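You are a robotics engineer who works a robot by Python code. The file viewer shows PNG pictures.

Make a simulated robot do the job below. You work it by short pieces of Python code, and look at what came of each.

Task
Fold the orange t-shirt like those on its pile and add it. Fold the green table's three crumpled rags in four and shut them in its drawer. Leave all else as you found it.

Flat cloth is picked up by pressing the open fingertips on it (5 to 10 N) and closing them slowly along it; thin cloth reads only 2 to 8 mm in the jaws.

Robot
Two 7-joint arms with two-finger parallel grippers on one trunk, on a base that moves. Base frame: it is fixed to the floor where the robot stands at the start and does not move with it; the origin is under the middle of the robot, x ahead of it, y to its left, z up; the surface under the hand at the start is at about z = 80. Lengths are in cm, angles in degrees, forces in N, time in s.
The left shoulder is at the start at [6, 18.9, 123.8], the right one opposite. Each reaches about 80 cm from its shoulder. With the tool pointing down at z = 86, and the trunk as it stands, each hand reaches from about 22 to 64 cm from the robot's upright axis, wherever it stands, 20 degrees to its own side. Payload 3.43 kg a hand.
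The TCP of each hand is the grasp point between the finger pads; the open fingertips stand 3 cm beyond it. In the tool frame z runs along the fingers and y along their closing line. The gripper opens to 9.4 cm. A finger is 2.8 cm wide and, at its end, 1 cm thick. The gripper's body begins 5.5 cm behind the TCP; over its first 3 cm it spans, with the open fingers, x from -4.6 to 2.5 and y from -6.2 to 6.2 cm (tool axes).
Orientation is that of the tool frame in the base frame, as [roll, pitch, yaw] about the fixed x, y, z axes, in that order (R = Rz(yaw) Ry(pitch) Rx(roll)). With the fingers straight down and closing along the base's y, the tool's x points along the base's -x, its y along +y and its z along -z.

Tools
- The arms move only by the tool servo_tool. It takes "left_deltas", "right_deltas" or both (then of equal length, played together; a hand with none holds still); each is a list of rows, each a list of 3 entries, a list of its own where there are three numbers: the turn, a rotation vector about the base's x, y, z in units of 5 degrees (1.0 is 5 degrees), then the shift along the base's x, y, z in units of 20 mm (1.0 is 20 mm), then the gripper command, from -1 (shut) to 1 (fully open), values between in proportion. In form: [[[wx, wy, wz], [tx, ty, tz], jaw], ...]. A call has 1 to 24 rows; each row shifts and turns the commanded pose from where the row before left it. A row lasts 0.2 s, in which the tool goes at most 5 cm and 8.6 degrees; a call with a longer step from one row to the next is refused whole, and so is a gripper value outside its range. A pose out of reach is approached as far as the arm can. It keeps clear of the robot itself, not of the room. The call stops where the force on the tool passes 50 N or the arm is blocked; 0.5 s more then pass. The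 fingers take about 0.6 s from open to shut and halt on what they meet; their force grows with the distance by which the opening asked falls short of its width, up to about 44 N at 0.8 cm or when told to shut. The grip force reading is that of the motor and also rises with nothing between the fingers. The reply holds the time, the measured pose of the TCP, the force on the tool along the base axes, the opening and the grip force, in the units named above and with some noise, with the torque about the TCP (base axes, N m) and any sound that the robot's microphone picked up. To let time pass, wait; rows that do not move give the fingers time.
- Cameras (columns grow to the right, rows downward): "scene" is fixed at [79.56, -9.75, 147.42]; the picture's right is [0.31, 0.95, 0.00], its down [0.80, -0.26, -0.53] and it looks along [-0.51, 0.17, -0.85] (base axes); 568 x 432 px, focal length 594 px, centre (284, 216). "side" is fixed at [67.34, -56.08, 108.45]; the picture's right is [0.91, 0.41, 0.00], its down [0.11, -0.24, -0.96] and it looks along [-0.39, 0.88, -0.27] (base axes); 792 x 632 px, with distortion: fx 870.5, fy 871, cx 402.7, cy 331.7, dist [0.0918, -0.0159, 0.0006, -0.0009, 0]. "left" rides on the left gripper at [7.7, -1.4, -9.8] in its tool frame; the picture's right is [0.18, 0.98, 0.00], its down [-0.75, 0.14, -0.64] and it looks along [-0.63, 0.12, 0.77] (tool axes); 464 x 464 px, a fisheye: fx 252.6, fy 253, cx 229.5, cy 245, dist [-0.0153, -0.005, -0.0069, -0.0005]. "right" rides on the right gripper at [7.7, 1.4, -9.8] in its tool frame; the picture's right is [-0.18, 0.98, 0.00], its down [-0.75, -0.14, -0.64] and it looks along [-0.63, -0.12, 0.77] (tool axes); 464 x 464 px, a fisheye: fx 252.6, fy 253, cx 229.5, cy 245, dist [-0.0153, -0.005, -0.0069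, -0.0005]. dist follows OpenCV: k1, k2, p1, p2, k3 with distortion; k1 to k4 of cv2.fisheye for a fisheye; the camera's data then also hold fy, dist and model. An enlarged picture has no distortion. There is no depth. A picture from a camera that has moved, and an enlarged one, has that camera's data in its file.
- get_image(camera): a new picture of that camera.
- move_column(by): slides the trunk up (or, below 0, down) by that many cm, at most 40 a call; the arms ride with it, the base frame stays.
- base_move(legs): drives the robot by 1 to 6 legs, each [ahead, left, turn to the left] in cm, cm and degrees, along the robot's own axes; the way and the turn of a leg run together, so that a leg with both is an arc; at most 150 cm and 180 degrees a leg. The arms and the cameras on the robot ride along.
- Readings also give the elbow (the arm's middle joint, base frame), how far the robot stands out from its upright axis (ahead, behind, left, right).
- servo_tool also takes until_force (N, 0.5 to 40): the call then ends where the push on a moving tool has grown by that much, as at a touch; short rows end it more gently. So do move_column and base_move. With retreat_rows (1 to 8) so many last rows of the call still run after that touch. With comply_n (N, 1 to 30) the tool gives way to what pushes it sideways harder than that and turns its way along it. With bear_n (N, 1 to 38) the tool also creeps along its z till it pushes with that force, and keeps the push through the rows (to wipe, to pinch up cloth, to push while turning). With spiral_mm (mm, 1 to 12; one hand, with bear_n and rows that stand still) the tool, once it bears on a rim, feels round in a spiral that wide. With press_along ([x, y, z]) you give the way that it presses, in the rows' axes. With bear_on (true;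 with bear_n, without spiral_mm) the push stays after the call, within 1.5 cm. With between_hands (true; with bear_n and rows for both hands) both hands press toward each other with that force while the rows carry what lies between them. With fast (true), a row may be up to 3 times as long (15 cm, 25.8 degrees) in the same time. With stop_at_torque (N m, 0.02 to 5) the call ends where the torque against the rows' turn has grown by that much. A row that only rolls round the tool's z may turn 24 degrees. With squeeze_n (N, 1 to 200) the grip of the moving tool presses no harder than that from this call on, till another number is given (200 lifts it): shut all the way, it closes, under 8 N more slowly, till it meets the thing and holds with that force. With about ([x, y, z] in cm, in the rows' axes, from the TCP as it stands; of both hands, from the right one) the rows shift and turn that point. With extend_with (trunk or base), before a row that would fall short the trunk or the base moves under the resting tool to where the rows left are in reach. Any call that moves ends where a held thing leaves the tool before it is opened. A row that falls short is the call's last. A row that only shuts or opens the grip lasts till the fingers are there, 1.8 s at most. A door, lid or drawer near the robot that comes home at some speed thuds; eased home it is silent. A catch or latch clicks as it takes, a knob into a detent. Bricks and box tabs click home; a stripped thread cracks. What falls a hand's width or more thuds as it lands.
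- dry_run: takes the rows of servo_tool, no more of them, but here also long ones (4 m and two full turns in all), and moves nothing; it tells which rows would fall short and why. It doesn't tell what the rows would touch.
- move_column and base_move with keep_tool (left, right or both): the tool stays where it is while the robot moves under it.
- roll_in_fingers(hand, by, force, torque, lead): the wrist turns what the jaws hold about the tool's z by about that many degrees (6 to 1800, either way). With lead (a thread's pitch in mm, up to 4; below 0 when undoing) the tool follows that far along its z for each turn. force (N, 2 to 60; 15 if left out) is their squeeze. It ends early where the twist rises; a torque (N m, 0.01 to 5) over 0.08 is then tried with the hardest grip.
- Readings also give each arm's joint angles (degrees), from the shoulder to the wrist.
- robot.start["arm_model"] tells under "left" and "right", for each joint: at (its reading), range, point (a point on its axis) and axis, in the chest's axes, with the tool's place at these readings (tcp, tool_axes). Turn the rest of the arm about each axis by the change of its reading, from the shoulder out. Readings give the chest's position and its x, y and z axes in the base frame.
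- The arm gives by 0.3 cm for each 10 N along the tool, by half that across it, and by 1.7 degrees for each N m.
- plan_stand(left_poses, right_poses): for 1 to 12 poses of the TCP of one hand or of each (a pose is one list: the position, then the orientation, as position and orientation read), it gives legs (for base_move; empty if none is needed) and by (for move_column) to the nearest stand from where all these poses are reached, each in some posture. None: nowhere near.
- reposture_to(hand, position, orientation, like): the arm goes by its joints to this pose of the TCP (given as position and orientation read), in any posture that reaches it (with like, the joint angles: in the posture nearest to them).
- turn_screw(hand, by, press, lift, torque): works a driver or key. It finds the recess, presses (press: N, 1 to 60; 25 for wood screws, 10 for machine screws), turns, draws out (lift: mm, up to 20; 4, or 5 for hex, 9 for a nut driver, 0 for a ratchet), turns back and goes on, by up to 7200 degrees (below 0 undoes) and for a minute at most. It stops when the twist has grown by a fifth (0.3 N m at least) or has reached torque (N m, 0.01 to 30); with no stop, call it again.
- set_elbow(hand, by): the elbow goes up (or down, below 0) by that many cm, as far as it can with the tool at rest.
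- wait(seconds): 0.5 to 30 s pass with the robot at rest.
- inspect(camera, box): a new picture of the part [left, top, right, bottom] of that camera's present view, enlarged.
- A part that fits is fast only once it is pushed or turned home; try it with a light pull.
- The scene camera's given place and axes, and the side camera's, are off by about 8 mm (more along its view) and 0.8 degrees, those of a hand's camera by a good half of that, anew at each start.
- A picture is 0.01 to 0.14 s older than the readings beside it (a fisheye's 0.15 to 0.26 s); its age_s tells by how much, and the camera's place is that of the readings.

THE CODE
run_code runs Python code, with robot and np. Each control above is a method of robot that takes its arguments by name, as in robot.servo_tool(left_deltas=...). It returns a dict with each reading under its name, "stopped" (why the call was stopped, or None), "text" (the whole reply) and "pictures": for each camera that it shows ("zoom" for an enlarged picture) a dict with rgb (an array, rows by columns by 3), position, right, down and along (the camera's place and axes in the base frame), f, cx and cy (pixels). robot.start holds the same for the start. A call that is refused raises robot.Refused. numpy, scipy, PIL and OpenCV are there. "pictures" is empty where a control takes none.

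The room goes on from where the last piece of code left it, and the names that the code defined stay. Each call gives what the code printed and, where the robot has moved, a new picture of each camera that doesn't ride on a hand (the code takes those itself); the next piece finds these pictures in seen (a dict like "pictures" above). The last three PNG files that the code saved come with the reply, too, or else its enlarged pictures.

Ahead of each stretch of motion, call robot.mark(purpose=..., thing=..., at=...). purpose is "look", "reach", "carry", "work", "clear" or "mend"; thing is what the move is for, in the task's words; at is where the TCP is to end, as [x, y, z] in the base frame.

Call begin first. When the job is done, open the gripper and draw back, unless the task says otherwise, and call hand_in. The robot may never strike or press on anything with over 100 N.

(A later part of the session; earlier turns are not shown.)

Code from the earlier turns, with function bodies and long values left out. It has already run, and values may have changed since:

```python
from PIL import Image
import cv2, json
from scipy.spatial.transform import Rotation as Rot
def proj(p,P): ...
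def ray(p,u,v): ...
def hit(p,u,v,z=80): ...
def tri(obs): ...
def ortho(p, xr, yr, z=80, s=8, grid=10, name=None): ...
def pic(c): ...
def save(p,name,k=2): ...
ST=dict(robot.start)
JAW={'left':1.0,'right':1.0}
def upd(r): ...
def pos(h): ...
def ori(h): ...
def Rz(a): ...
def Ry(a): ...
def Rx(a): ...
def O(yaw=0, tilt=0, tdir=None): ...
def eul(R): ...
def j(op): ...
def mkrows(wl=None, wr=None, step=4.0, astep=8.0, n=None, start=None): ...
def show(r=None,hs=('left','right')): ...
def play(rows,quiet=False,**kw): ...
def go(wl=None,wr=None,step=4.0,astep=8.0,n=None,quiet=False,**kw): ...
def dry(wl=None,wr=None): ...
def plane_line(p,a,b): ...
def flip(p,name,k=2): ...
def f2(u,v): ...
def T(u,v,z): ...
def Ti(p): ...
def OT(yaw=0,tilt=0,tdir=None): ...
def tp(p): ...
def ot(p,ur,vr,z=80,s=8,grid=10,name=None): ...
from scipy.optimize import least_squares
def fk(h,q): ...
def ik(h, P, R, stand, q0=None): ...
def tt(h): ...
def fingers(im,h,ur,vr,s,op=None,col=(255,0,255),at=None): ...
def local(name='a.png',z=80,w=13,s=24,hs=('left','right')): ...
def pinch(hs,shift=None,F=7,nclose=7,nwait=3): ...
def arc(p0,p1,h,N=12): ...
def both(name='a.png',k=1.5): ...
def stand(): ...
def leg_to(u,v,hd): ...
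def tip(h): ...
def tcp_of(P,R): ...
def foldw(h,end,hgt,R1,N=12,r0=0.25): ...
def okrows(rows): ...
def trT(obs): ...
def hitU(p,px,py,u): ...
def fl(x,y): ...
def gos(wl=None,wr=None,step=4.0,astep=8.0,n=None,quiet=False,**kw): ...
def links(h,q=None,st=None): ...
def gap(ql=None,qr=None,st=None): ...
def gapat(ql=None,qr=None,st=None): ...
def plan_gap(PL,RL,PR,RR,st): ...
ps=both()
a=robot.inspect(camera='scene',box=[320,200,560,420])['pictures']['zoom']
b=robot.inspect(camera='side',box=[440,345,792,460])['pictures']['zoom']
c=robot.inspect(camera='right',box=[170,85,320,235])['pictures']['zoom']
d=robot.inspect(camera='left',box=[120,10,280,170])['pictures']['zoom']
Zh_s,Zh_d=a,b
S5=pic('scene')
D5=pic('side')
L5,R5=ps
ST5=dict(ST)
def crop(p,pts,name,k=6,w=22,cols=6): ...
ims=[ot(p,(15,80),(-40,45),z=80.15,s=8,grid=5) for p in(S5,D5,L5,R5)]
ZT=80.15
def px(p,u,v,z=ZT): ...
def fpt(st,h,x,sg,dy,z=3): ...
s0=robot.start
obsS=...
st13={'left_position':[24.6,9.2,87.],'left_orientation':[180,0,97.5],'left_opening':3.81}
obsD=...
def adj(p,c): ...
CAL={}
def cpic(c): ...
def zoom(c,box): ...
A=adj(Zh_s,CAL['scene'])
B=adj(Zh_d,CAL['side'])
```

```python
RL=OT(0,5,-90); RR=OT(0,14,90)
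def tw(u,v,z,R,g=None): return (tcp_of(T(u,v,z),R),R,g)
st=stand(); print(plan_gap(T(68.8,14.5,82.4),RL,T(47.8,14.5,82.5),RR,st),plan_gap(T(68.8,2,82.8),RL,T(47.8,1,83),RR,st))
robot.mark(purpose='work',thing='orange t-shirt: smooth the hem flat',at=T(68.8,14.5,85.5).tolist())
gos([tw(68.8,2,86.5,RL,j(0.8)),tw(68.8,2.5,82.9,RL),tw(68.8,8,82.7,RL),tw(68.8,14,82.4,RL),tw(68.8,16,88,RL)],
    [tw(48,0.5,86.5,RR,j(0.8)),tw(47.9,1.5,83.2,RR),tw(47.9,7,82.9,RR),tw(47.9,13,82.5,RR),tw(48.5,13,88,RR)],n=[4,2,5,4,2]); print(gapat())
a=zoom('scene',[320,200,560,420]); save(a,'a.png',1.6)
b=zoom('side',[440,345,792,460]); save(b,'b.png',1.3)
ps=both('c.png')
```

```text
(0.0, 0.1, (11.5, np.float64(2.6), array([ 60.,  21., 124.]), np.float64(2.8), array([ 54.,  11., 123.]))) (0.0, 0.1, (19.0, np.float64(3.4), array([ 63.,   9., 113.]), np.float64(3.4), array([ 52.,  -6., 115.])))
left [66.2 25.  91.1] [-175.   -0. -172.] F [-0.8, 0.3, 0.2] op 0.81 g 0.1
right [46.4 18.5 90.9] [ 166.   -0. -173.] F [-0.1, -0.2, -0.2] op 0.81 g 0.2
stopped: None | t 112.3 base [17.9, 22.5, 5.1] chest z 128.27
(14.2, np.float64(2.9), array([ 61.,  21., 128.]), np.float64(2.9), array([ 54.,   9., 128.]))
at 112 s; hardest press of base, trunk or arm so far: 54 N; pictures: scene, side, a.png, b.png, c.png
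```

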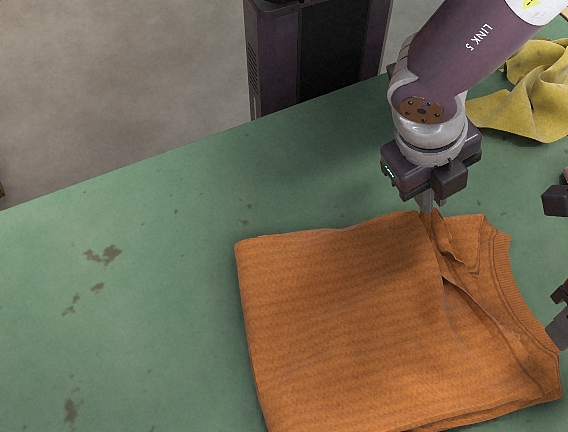

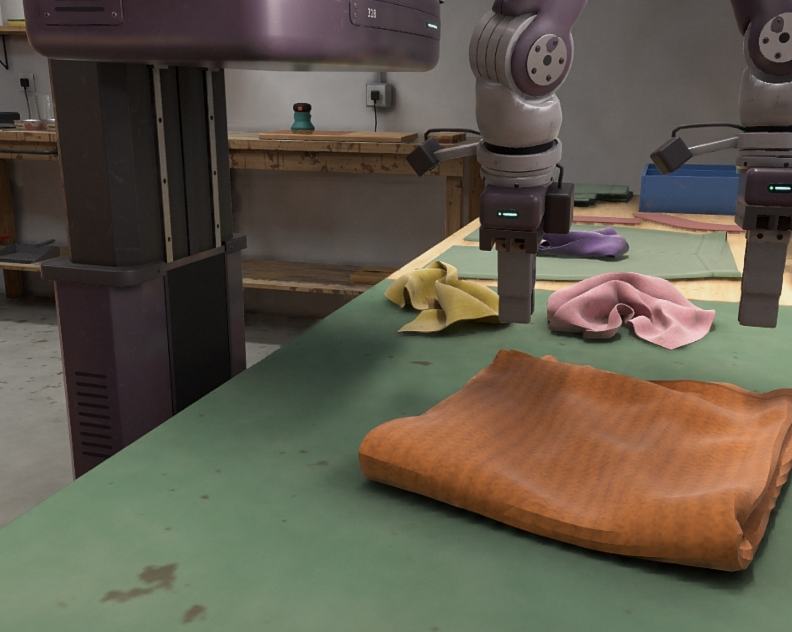

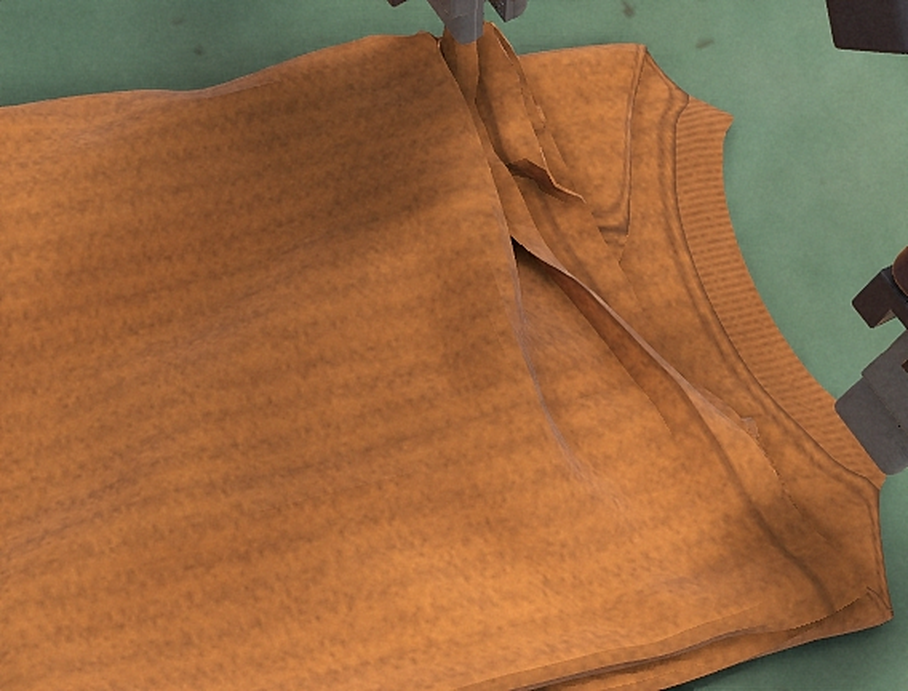

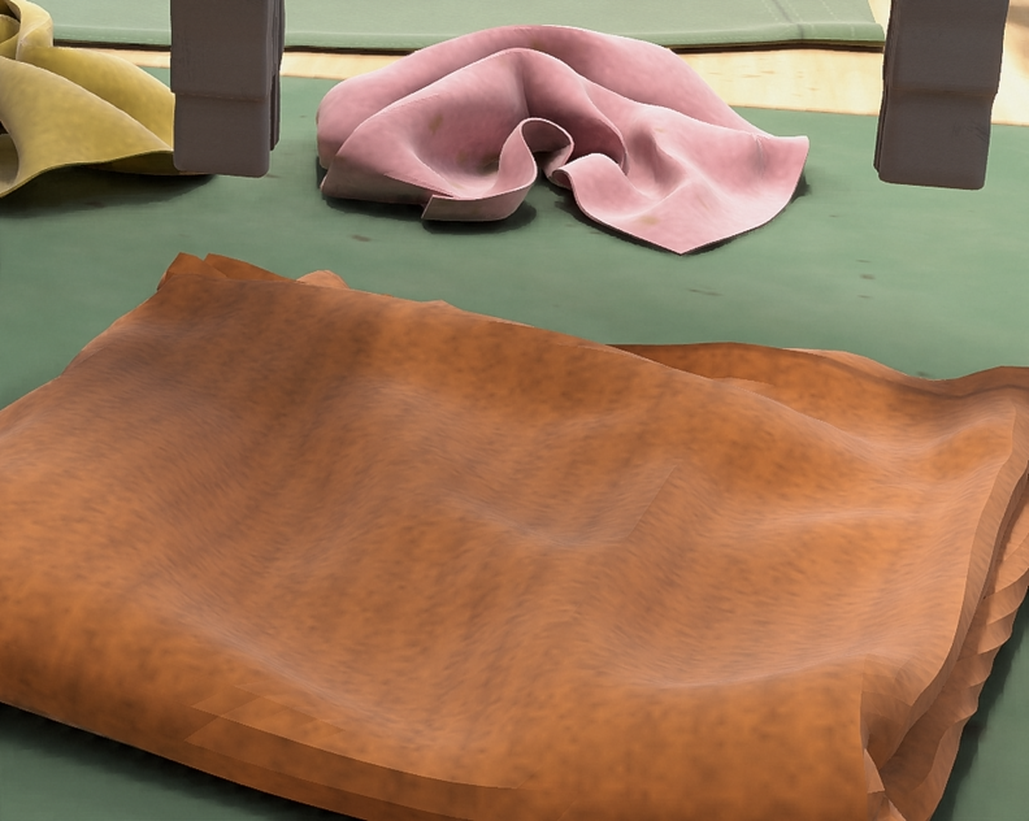

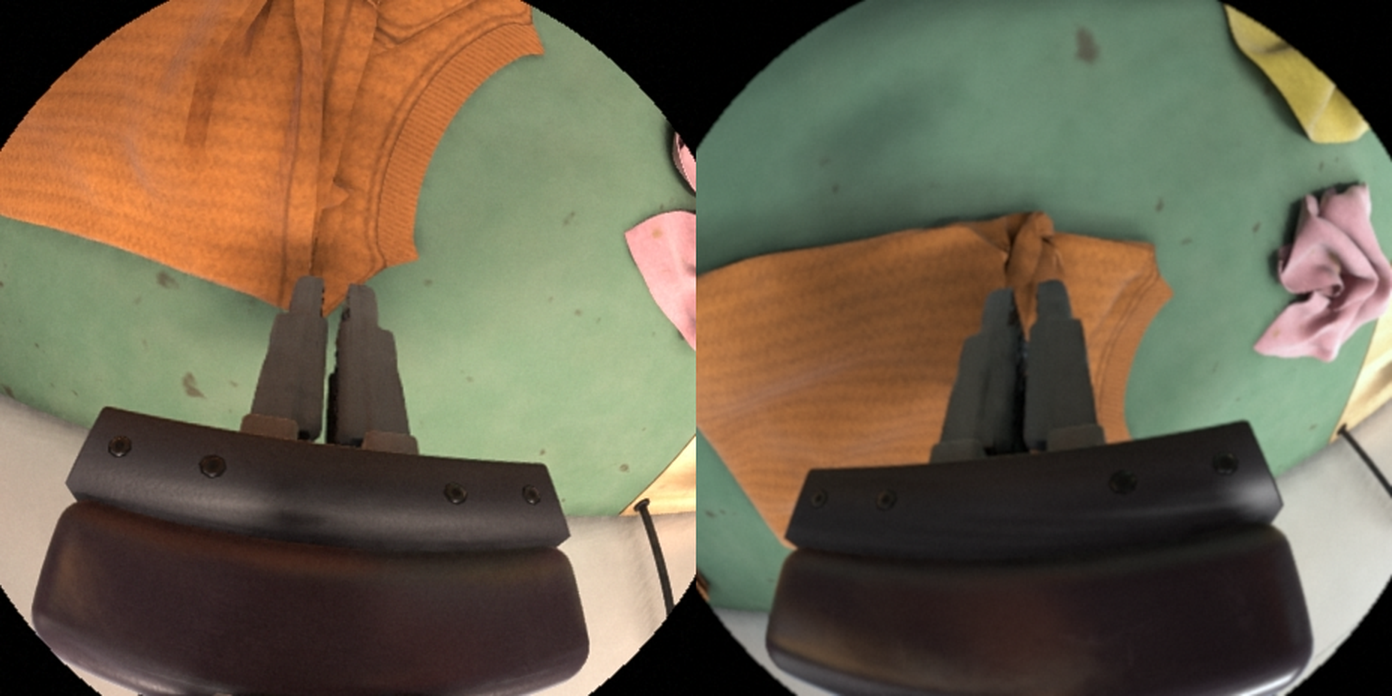

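```python
S=cpic('scene'); ot(S,(35,80),(-22,30),z=81.5,s=18,grid=5,name='a.png')
Za=zoom('scene',[400,185,520,300]); save(Za,'b.png',1.6)
Zb=zoom('right',[170,120,290,240]); save(Zb,'c.png',2)
```

```text
at 112 s; hardest press of base, trunk or arm so far: 54 N; pictures: a.png, b.png, c.png
```

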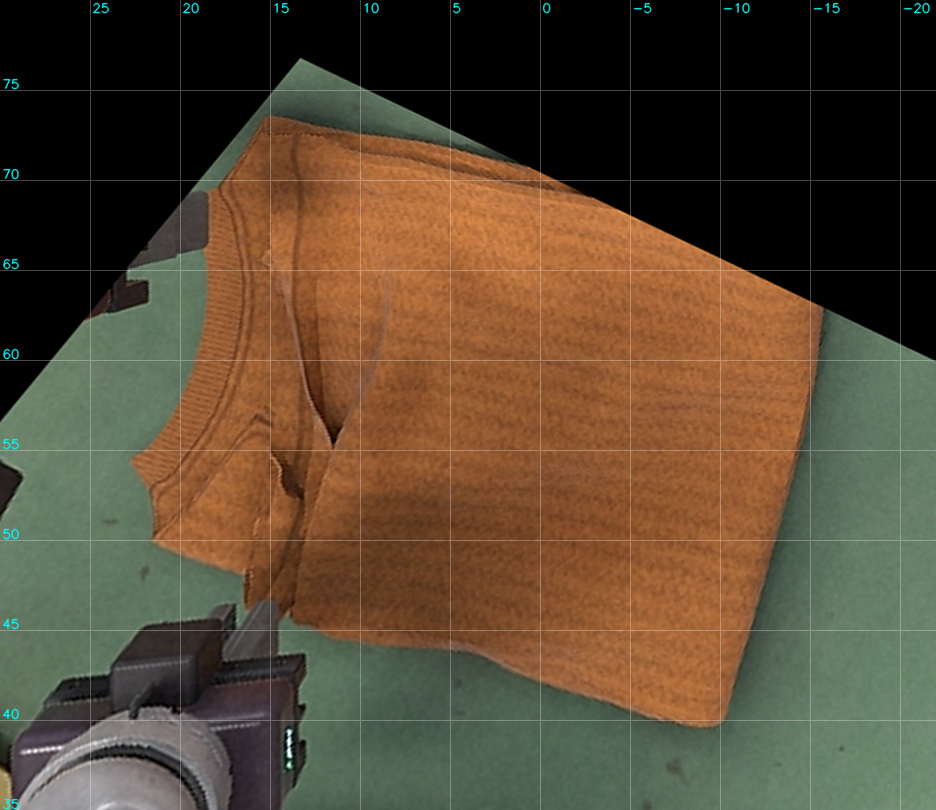

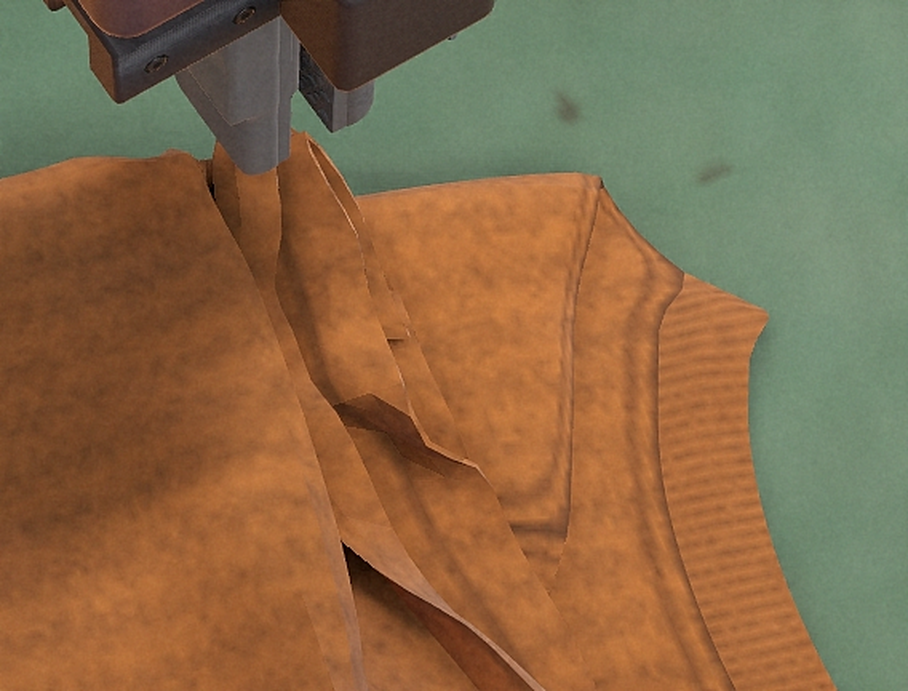

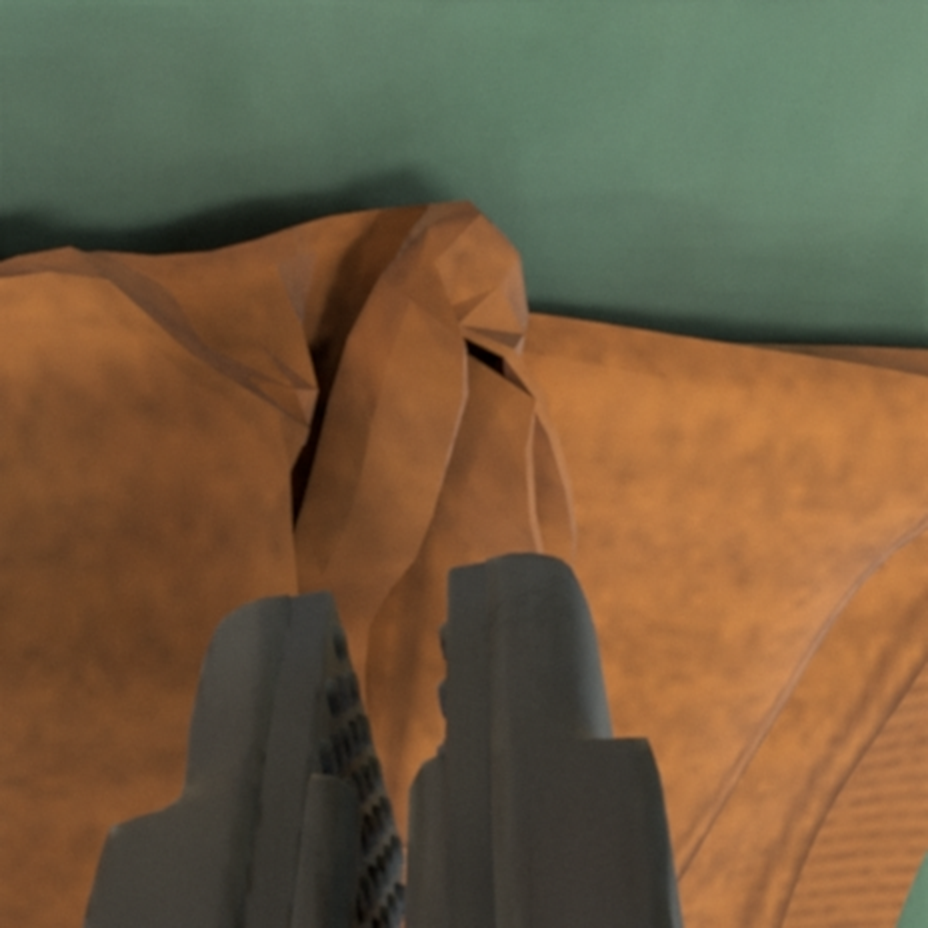

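```python
RL=OT(-105); RR=OT(75)
st=stand(); print(plan_gap(T(51,13.5,83.5),RL,T(48,-3.5,82.3),RR,st))
robot.mark(purpose='mend',thing='orange t-shirt: flatten the near hem corner',at=T(53,22,85).tolist())
gos([tw(66,17,89,OT(-40),j(3)),tw(56,15,88,OT(-90),j(4.3)),tw(50.9,13.4,84.6,RL,j(4.3))],
    [tw(49,2,88,OT(25,6,90),j(4)),tw(48.5,-3,86.5,OT(65),j(6.5)),tw(48.2,-3.5,83.0,RR,j(6.5))],n=[5,7,3]); print(gapat())
z=[[0,0,0],[0,0,0],JAW['right']]
r=play({'right':[z]*4},bear_n=5,bear_on=True)
local('a.png',z=83.3,w=10,s=30)
```

```text
(0.0, 0.0, (17.5, np.float64(5.9), array([51., 14., 87.]), np.float64(5.8), array([48., -4., 87.])))
left [48.6 19.9 87.7] [-180.    0.   82.] F [-0.6, 0.5, 0.2] op 4.4 g 0.1
right [48.2  2.8 86. ] [-180.    0.  -97.] F [-0.2, -0.1, -0.1] op 6.51 g 0.1
stopped: None | t 116.3 base [17.9, 22.5, 5.0] chest z 128.3
(17.0, np.float64(5.9), array([51., 13., 88.]), np.float64(5.8), array([48., -3., 88.]))
right [48.2  2.8 85.5] [-180.    0.  -98.] F [0.0, -0.3, 0.2] op 6.51 g 0.0
stopped: None | t 117.5 base [17.9, 22.5, 5.0] chest z 128.3
at 118 s; hardest press of base, trunk or arm so far: 54 N; pictures: scene, side, a.png
```

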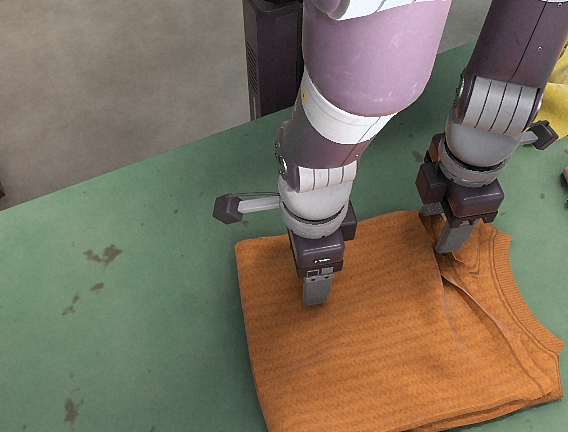

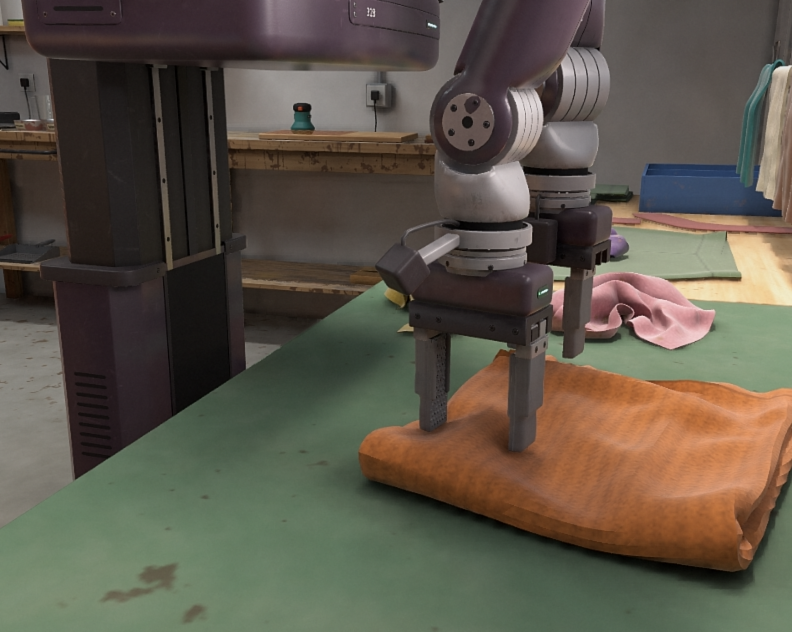

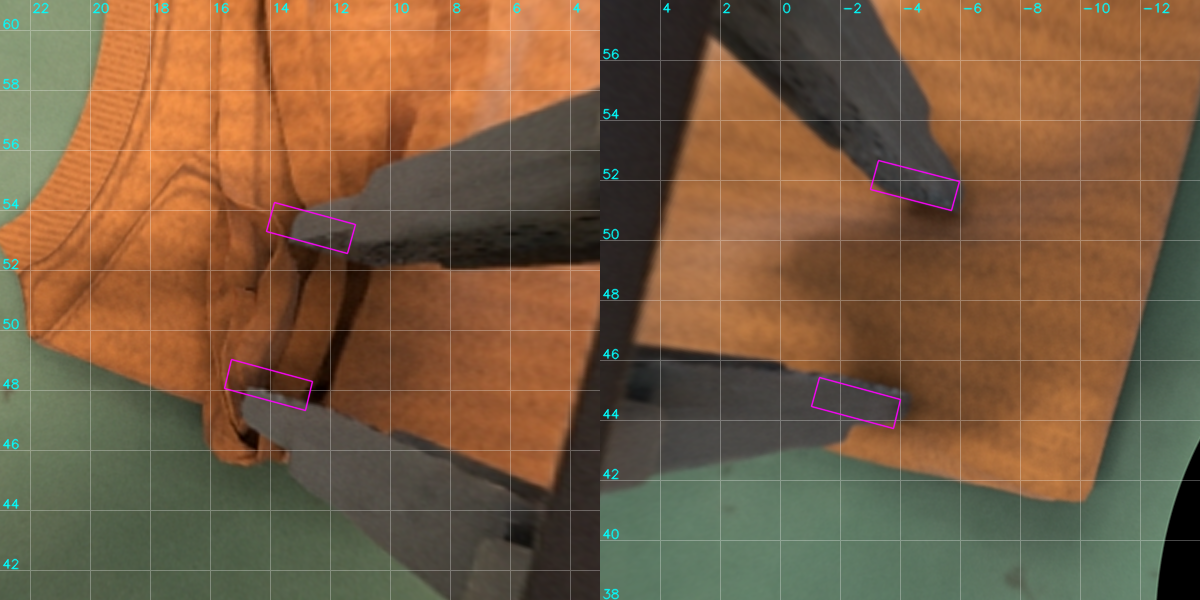

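```python
z=[[0,0,0],[0,0,0],JAW['right']]
r=play({'right':[[[0,0,0],[0,0,-0.2],JAW['right']]]*2+[z]*4},bear_n=5,bear_on=True)
Zb=zoom('left',[130,130,320,300]); save(Zb,'a.png',2.2)
```

```text
right [48.2  2.8 84.3] [180.   0. -97.] F [0.3, -0.3, 3.4] op 6.51 g 0.0
stopped: None | t 119.6 base [17.9, 22.5, 5.0] chest z 128.3
at 120 s; hardest press of base, trunk or arm so far: 54 N; pictures: scene, side, a.png
```

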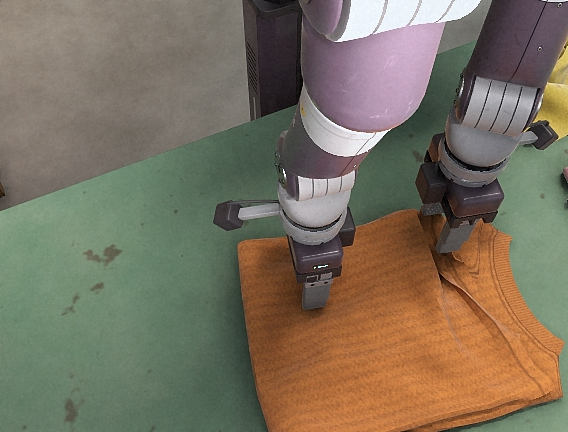

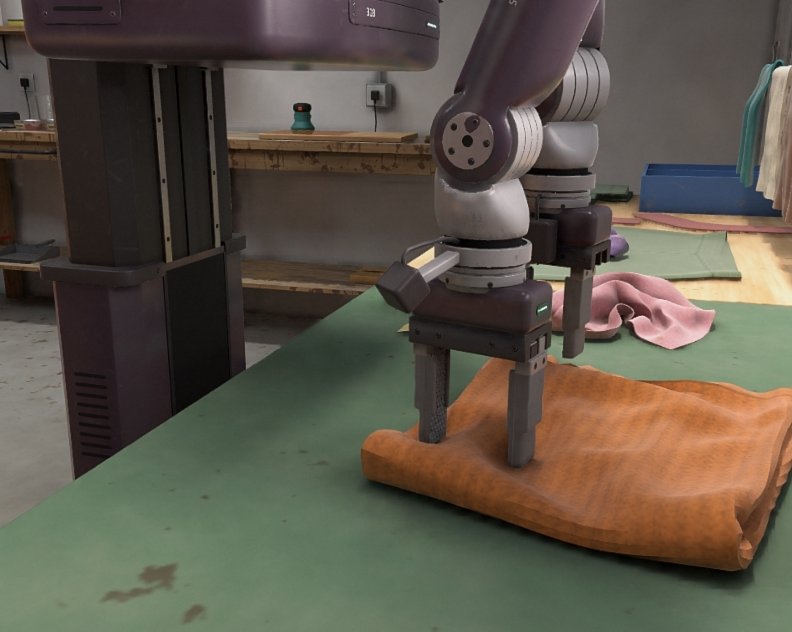

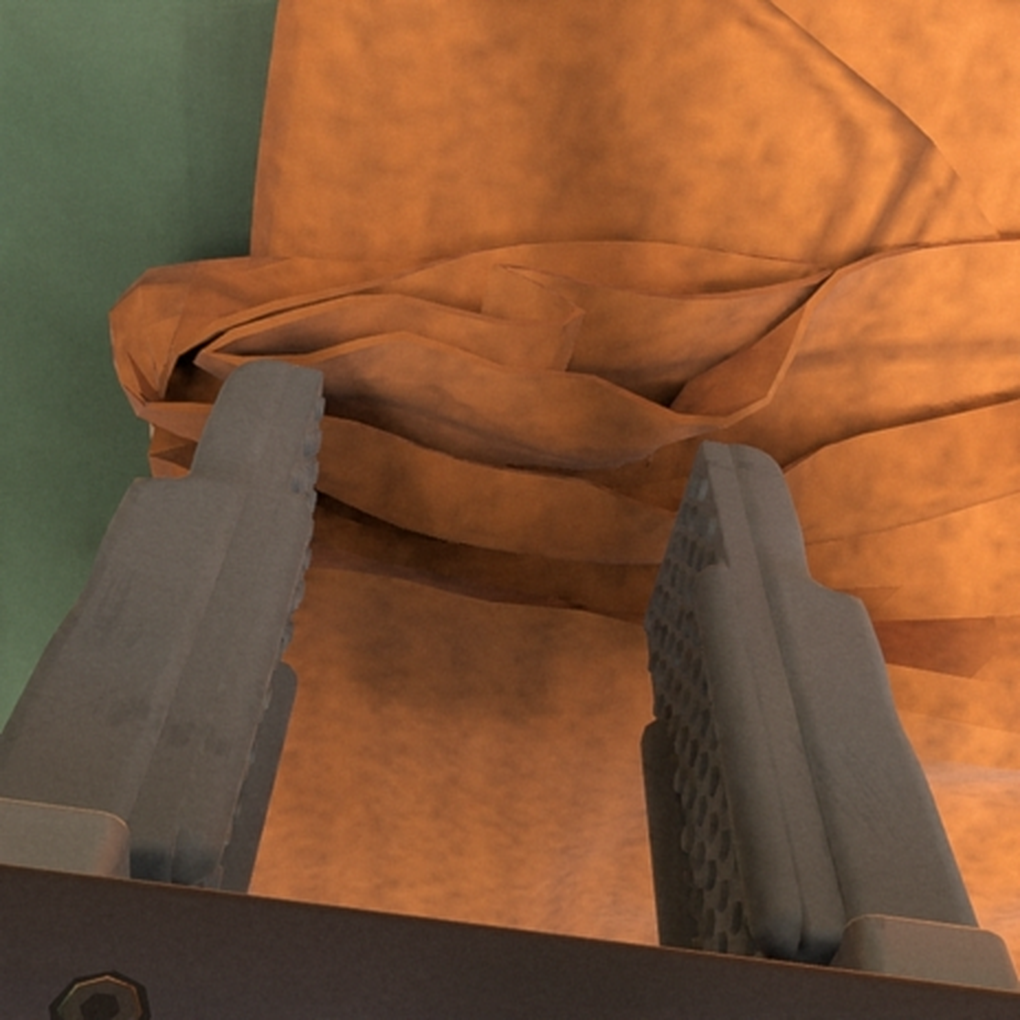

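```python
g=JAW['left']; d=T(0.27,0.96,0)
gos([(T(50.9,13.4,85.6),)],n=3,quiet=True)
r=play({'left':[[[0,0,0],[0,0,0],g]]*3+[[[0,0,0],(d*0.6/2).tolist(),g]]*9},bear_n=2); show(r)
Zb=zoom('left',[110,100,340,330]); save(Zb,'a.png',2)
a=zoom('scene',[320,170,568,420]); save(a,'b.png',1.6)
```

```text
left [49.6 25.3 85. ] [-180.    0.   82.] F [-0.8, 0.3, 0.1] op 4.29 g 0.0
stopped: None | t 124.1 base [17.9, 22.5, 5.0] chest z 128.3
left [49.6 25.3 85. ] [-180.    0.   82.] F [-0.8, 0.3, 0.1] op 4.29 g 0.0
right [48.3  2.8 84.2] [180.   0. -97.] F [-0.4, -1.5, 4.9] op 6.51 g 0.1
stopped: None | t 124.1 base [17.9, 22.5, 5.0] chest z 128.3
at 124 s; hardest press of base, trunk or arm so far: 54 N; pictures: scene, side, a.png, b.png
```

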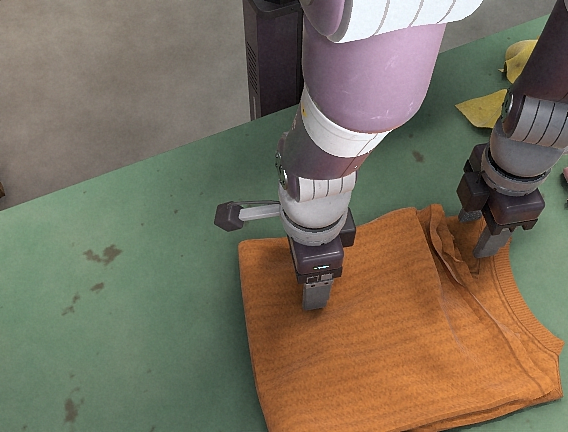

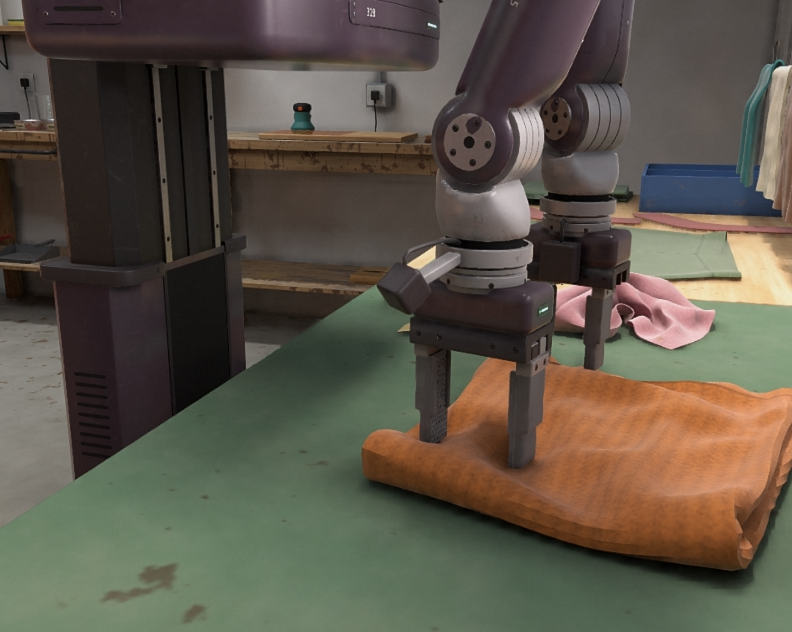

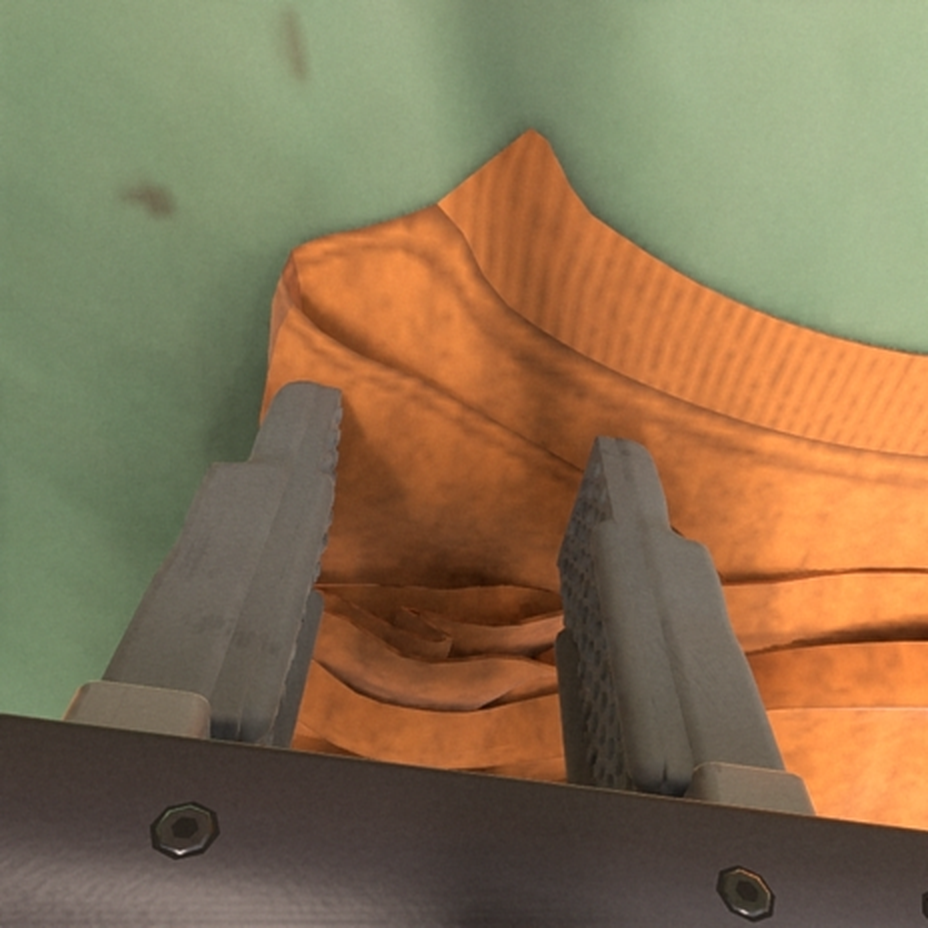

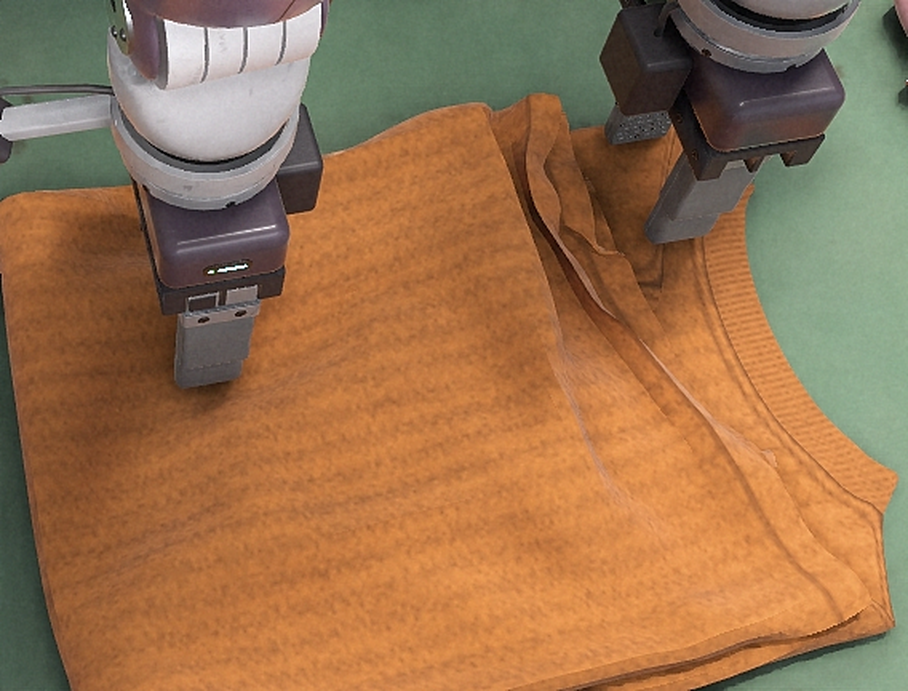

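```python
robot.mark(purpose='mend',thing='orange t-shirt: flatten the near hem corner',at=T(52.2,19,84.5).tolist())
gos([(T(52,17.5,87.3),),(T(51.0,14.3,87.2),),(T(51.0,14.3,85.6),)],n=[2,2,2],quiet=True)
r=gos([(T(51.0,14.3,83.8),)],n=6,until_force=2.0)
Zb=zoom('left',[110,100,340,330]); save(Zb,'c.png',1.6)
r=play({'left':[[[0,0,0],(d*0.5/2).tolist(),g]]*8},bear_n=2.5); show(r)
Zb=zoom('left',[110,100,340,330]); save(Zb,'a.png',1.6)
a=zoom('scene',[320,170,568,420]); save(a,'b.png',1.6)
```

```text
left [48.8 20.9 84.4] [-180.    0.   82.] F [-0.9, 0.2, 1.7] op 4.29 g 0.1
stopped: stopped in row 6 (left hand): the force on the tool changed by as much as was asked; the commanded pose now lies on the row's line, as far along as the tool got | t 127.5 base [17.9, 22.5, 5.0] chest z 128.3
left [49.3 24.8 84.2] [-180.   -0.   82.] F [-0.9, -0.2, 0.5] op 4.29 g 0.0
stopped: None | t 129.5 base [17.9, 22.5, 5.0] chest z 128.3
left [49.3 24.8 84.2] [-180.   -0.   82.] F [-0.9, -0.2, 0.5] op 4.29 g 0.0
right [48.3  2.8 84.2] [180.   0. -97.] F [-0.6, -1.3, 4.8] op 6.51 g 0.1
stopped: None | t 129.5 base [17.9, 22.5, 5.0] chest z 128.3
at 130 s; hardest press of base, trunk or arm so far: 54 N; pictures: scene, side, c.png, a.png, b.png
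```

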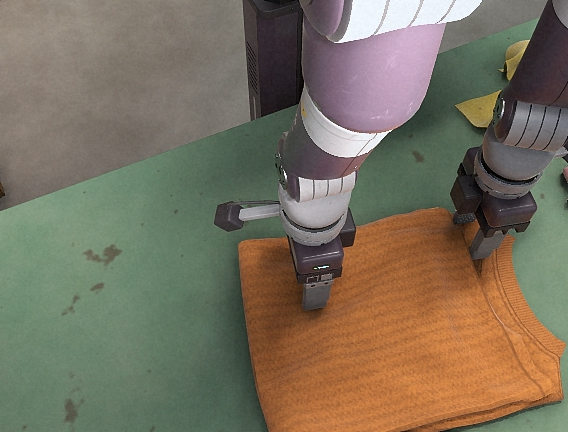

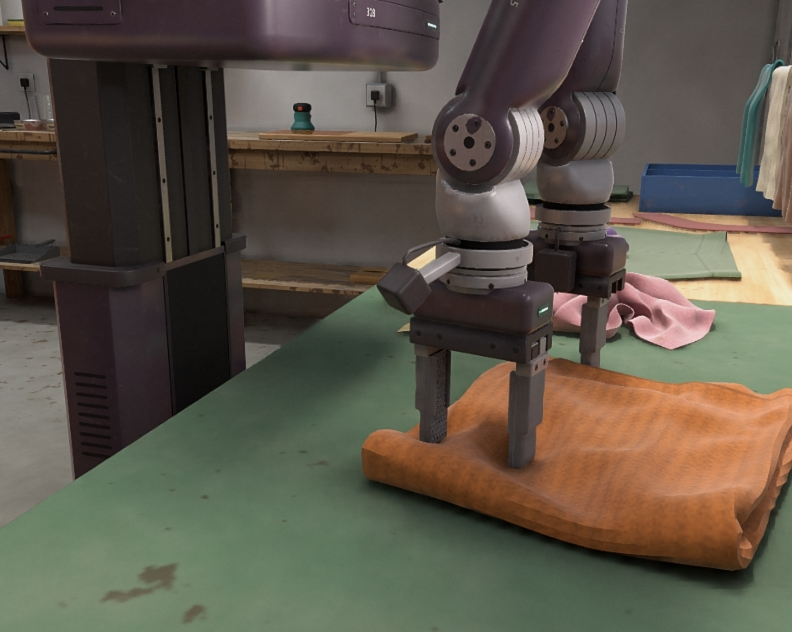

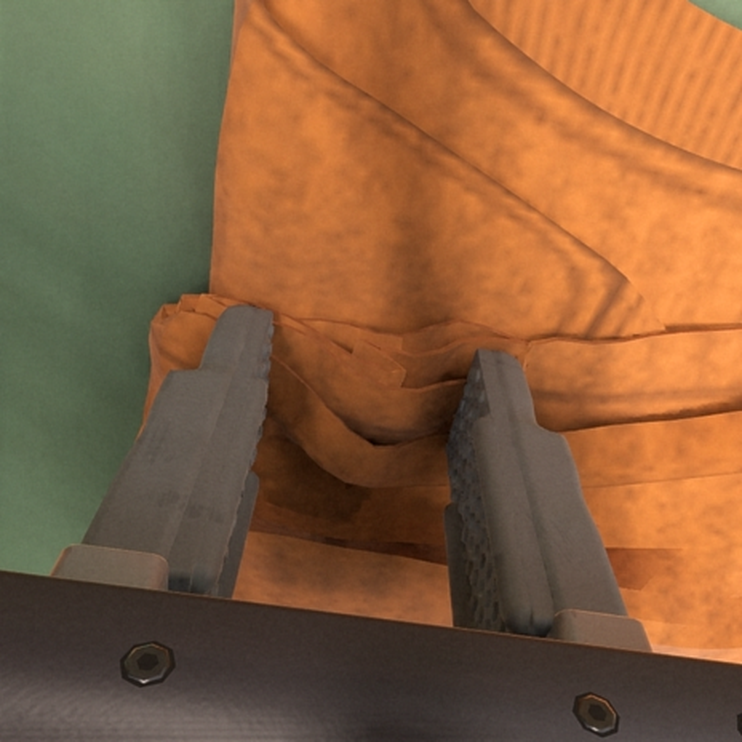

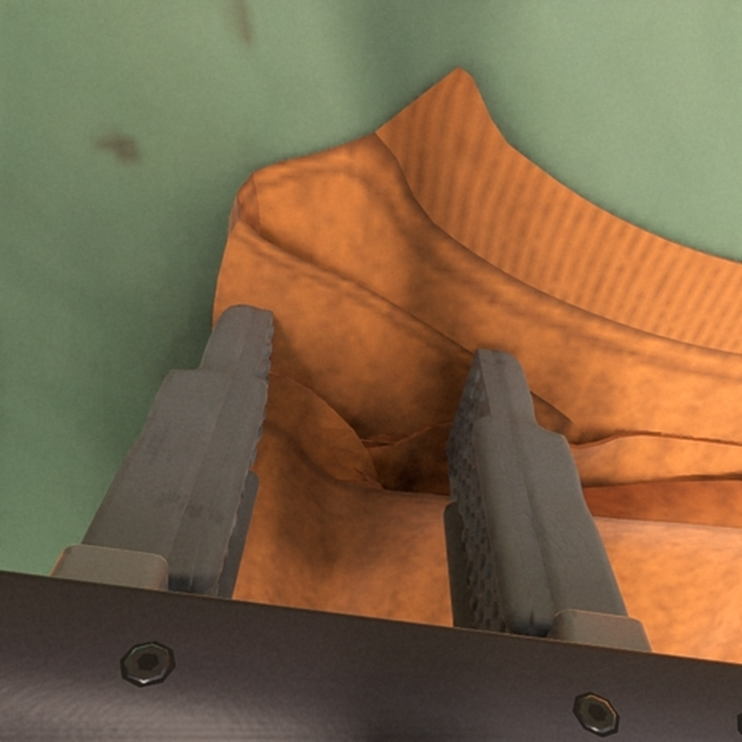

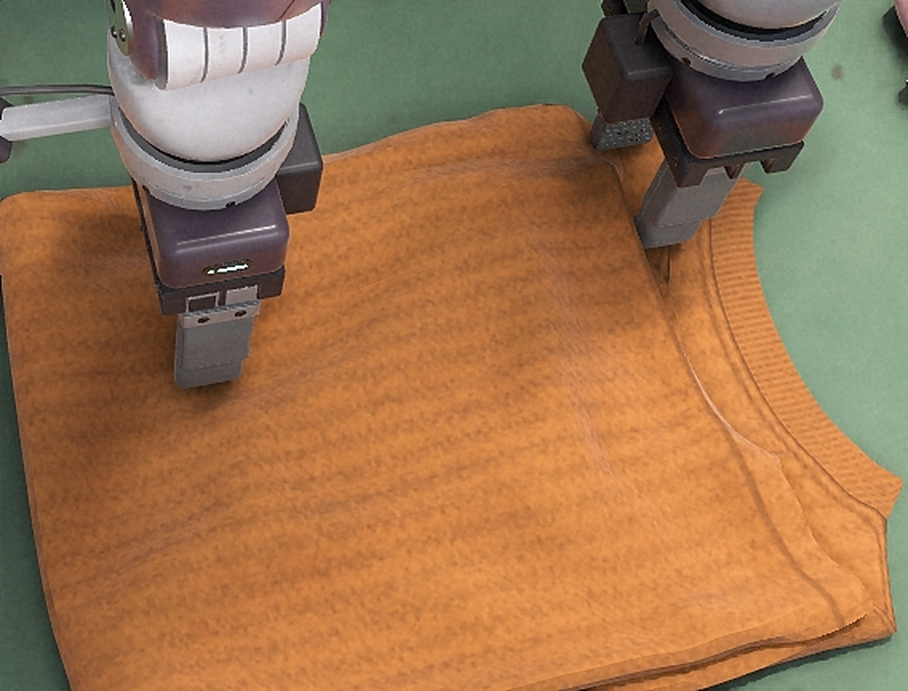

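```python
RL=OT(-105,9,165); RR=OT(75,9,165)
robot.mark(purpose='reach',thing='the folded t-shirt, far edge',at=T(70.3,11,89).tolist())
gos([(pos('left')+[0,0,4],),(T(60,15,93),OT(-105,4,165),j(5.5)),tw(69.8,11.1,87,RL,j(6))],[(pos('right')+[0,0,4],),(T(56,-8,92),OT(75,4,165),j(6)),tw(63.8,-12.2,87,RR,j(6))],n=[2,3,3]); print(gapat())
local('a.png',z=81.3,w=12,s=26)
S=cpic('scene'); ot(S,(35,80),(-22,30),z=81.5,s=18,grid=5,name='b.png')
```

```text
left hand would fall short: row 3, 4, 5, 6, 7, 8 (row 3: the arm can't take that pose from this posture; short by 1.5 cm and 1.0 degrees; another posture of the arm reaches the last pose; with extend_with the robot looks for a place from which the rows are in reach)
Traceback (most recent call last):
  File "code63", line 4, in <module>
    gos([(pos('left')+[0,0,4],),(T(60,15,93),OT(-105,4,165),j(5.5)),tw(69.8,11.1,87,RL,j(6))],[(pos('right')+[0,0,4],),(T(56,-8,92),OT(75,4,165),j(6)),tw(63.8,-12.2,87,RR,j(6))],n=[2,3,3]); print(gapat())
    ~~~^^^^^^^^^^^^^^^^^^^^^^^^^^^^^^^^^^^^^^^^^^^^^^^^^^^^^^^^^^^^^^^^^^^^^^^^^^^^^^^^^^^^^^^^^^^^^^^^^^^^^^^^^^^^^^^^^^^^^^^^^^^^^^^^^^^^^^^^^^^^^^^^^^^^^^^^^^^^^^^^^^^^^^^^^^^^^^^^^^^^^
  File "code42", line 5, in gos
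    if not okrows(rows): raise RuntimeError('out of reach; not moved')
                         ^^^^^^^^^^^^^^^^^^^^^^^^^^^^^^^^^^^^^^^^^^^^^
RuntimeError: out of reach; not moved
at 130 s; hardest press of base, trunk or arm so far: 54 N; pictures: scene, side
```

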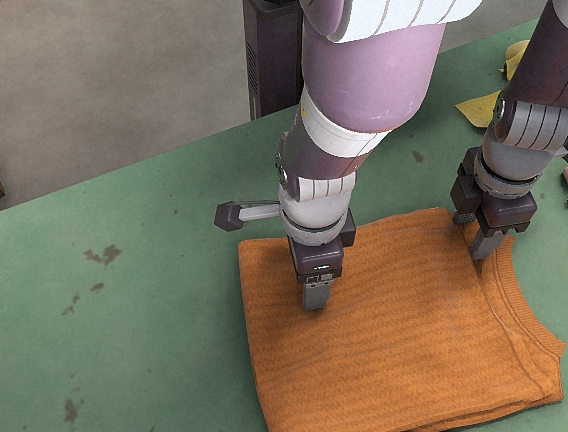

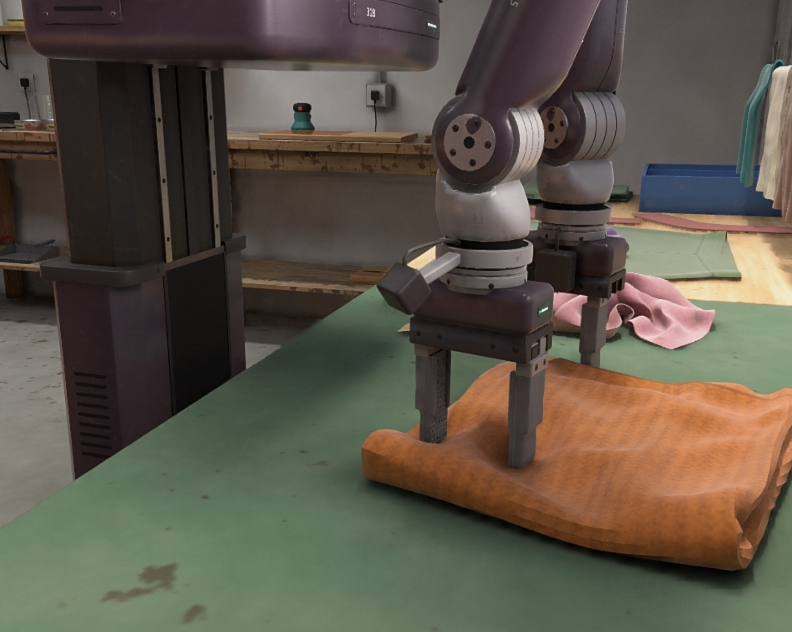

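```python
S=cpic('scene'); D=cpic('side'); b=ST['robot x, y, heading']; Rb=Rz(b[2]).as_matrix()
def vline(qs,qd):
    A=[];c=[]
    for p,q in((S,qs),(D,qd)):
        w=Rb.T@ray(p,*q); o=Rb.T@(np.asarray(p['position'])-[b[0],b[1],0]); n=np.array([-w[1],w[0]]); A.append(n); c.append(n@o[:2])
    return np.round(np.linalg.solve(np.array(A),np.array(c)),1)
print('panel R',vline((302,60),(170,330)),'panel L',vline((364,40),(230,330)),'sil L',vline((388,30),(245,330)))
Image.fromarray(np.hstack([cv2.resize(S['rgb'][0:140,230:410],None,fx=4,fy=4,interpolation=cv2.INTER_CUBIC),cv2.resize(D['rgb'][220:500,30:270],None,fx=2,fy=2,interpolation=cv2.INTER_CUBIC)])).save('a.png')
print(ST['left_joint angles'],ST['right_joint angles'])
```

```text
panel R [-9.9 -6.2] panel L [-9.3  4.9] sil L [-10.2  10. ]
[-37.0, 57.6, 38.0, 85.2, 1.7, -0.6, -67.6] [8.3, 61.3, 33.4, 106.9, 0.0, -21.6, -85.7]
at 130 s; hardest press of base, trunk or arm so far: 54 N; pictures: a.png
```

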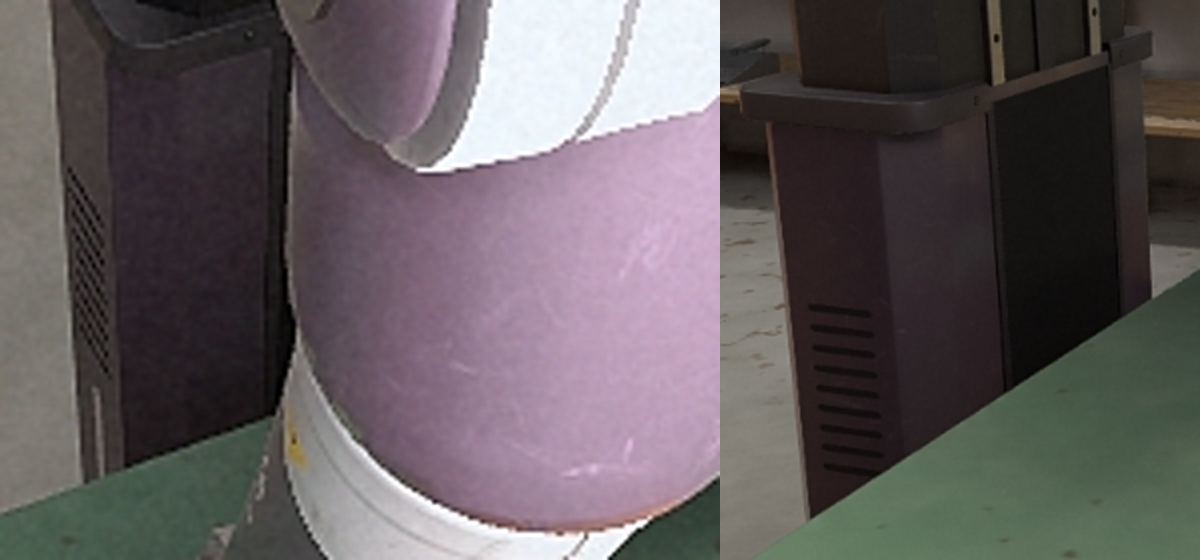

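```python
robot.mark(purpose='clear',thing='the folded t-shirt',at=(pos('left')+T(4,1,8)).tolist())
gos([(pos('left')+[0,0,3.5],),(pos('left')+T(6,2,8),OT(-95),j(6))],[(pos('right')+[0,0,3.5],),(pos('right')+T(9,3,8),OT(85),j(6))],n=[2,3])
robot.mark(purpose='reach',thing='the folded t-shirt, far edge',at=T(70.3,11,89).tolist())
r=upd(robot.base_move(legs=[leg_to(21.5,9,-13)])); show(r); print(stand(),tt('left'),tt('right'),ST['left_joint angles'],ST['right_joint angles'])
assert not r['stopped']
gos([(T(67,8,92),OT(-105),j(6)),tw(69.8,11.1,86.5,RL,j(6))],[(T(63,-14,92),OT(75),j(6)),tw(63.8,-12.2,86.5,RR,j(6))],n=[3,3]); print(gapat())
local('a.png',z=81.3,w=12,s=26)
S=cpic('scene'); ot(S,(35,80),(-22,30),z=81.5,s=18,grid=5,name='b.png')
```

```text
left [55.  27.5 92.3] [-180.    0.   93.] F [-1.0, 0.4, 0.1] op 5.99 g 0.0
right [56.7  7.  92.1] [-180.    0.  -87.] F [0.0, -0.2, -0.2] op 5.88 g 0.0
stopped: None | t 131.3 base [17.9, 22.5, 5.0] chest z 128.3
left [57.6 10.1 92.2] [-180.    0.   82.] F [-0.7, 0.1, 0.4] op 5.99 g 0.1
right [ 55.7 -10.5  92.1] [-180.    0.  -98.] F [-0.4, -0.1, -0.5] op 5.88 g 0.1
stopped: None | t 133.1 base [20.0, 11.51, -5.0] chest z 128.31
[ 21.3312537    8.80100651 -12.5        128.31      ] [58.46780687  2.50989228 92.24      ] [ 53.87539318 -17.66326158  92.09      ] [-28.3, 45.7, 33.8, 90.5, 1.3, 9.9, -65.5] [-0.2, 49.9, 23.3, 108.0, 3.4, -1.4, -90.6]
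left [68.3 20.1 89.4] [-171.    0.   82.] F [-0.7, 0.2, 0.3] op 5.99 g 0.0
right [65.4 -3.8 89.5] [171.   0. -98.] F [-0.1, -0.2, -0.5] op 5.88 g 0.0
stopped: None | t 135.4 base [19.99, 11.53, -5.0] chest z 128.31
(24.0, np.float64(5.9), array([70., 11., 90.]), np.float64(5.9), array([ 64., -12.,  90.]))
at 135 s; hardest press of base, trunk or arm so far: 54 N; pictures: scene, side, a.png, b.png
```

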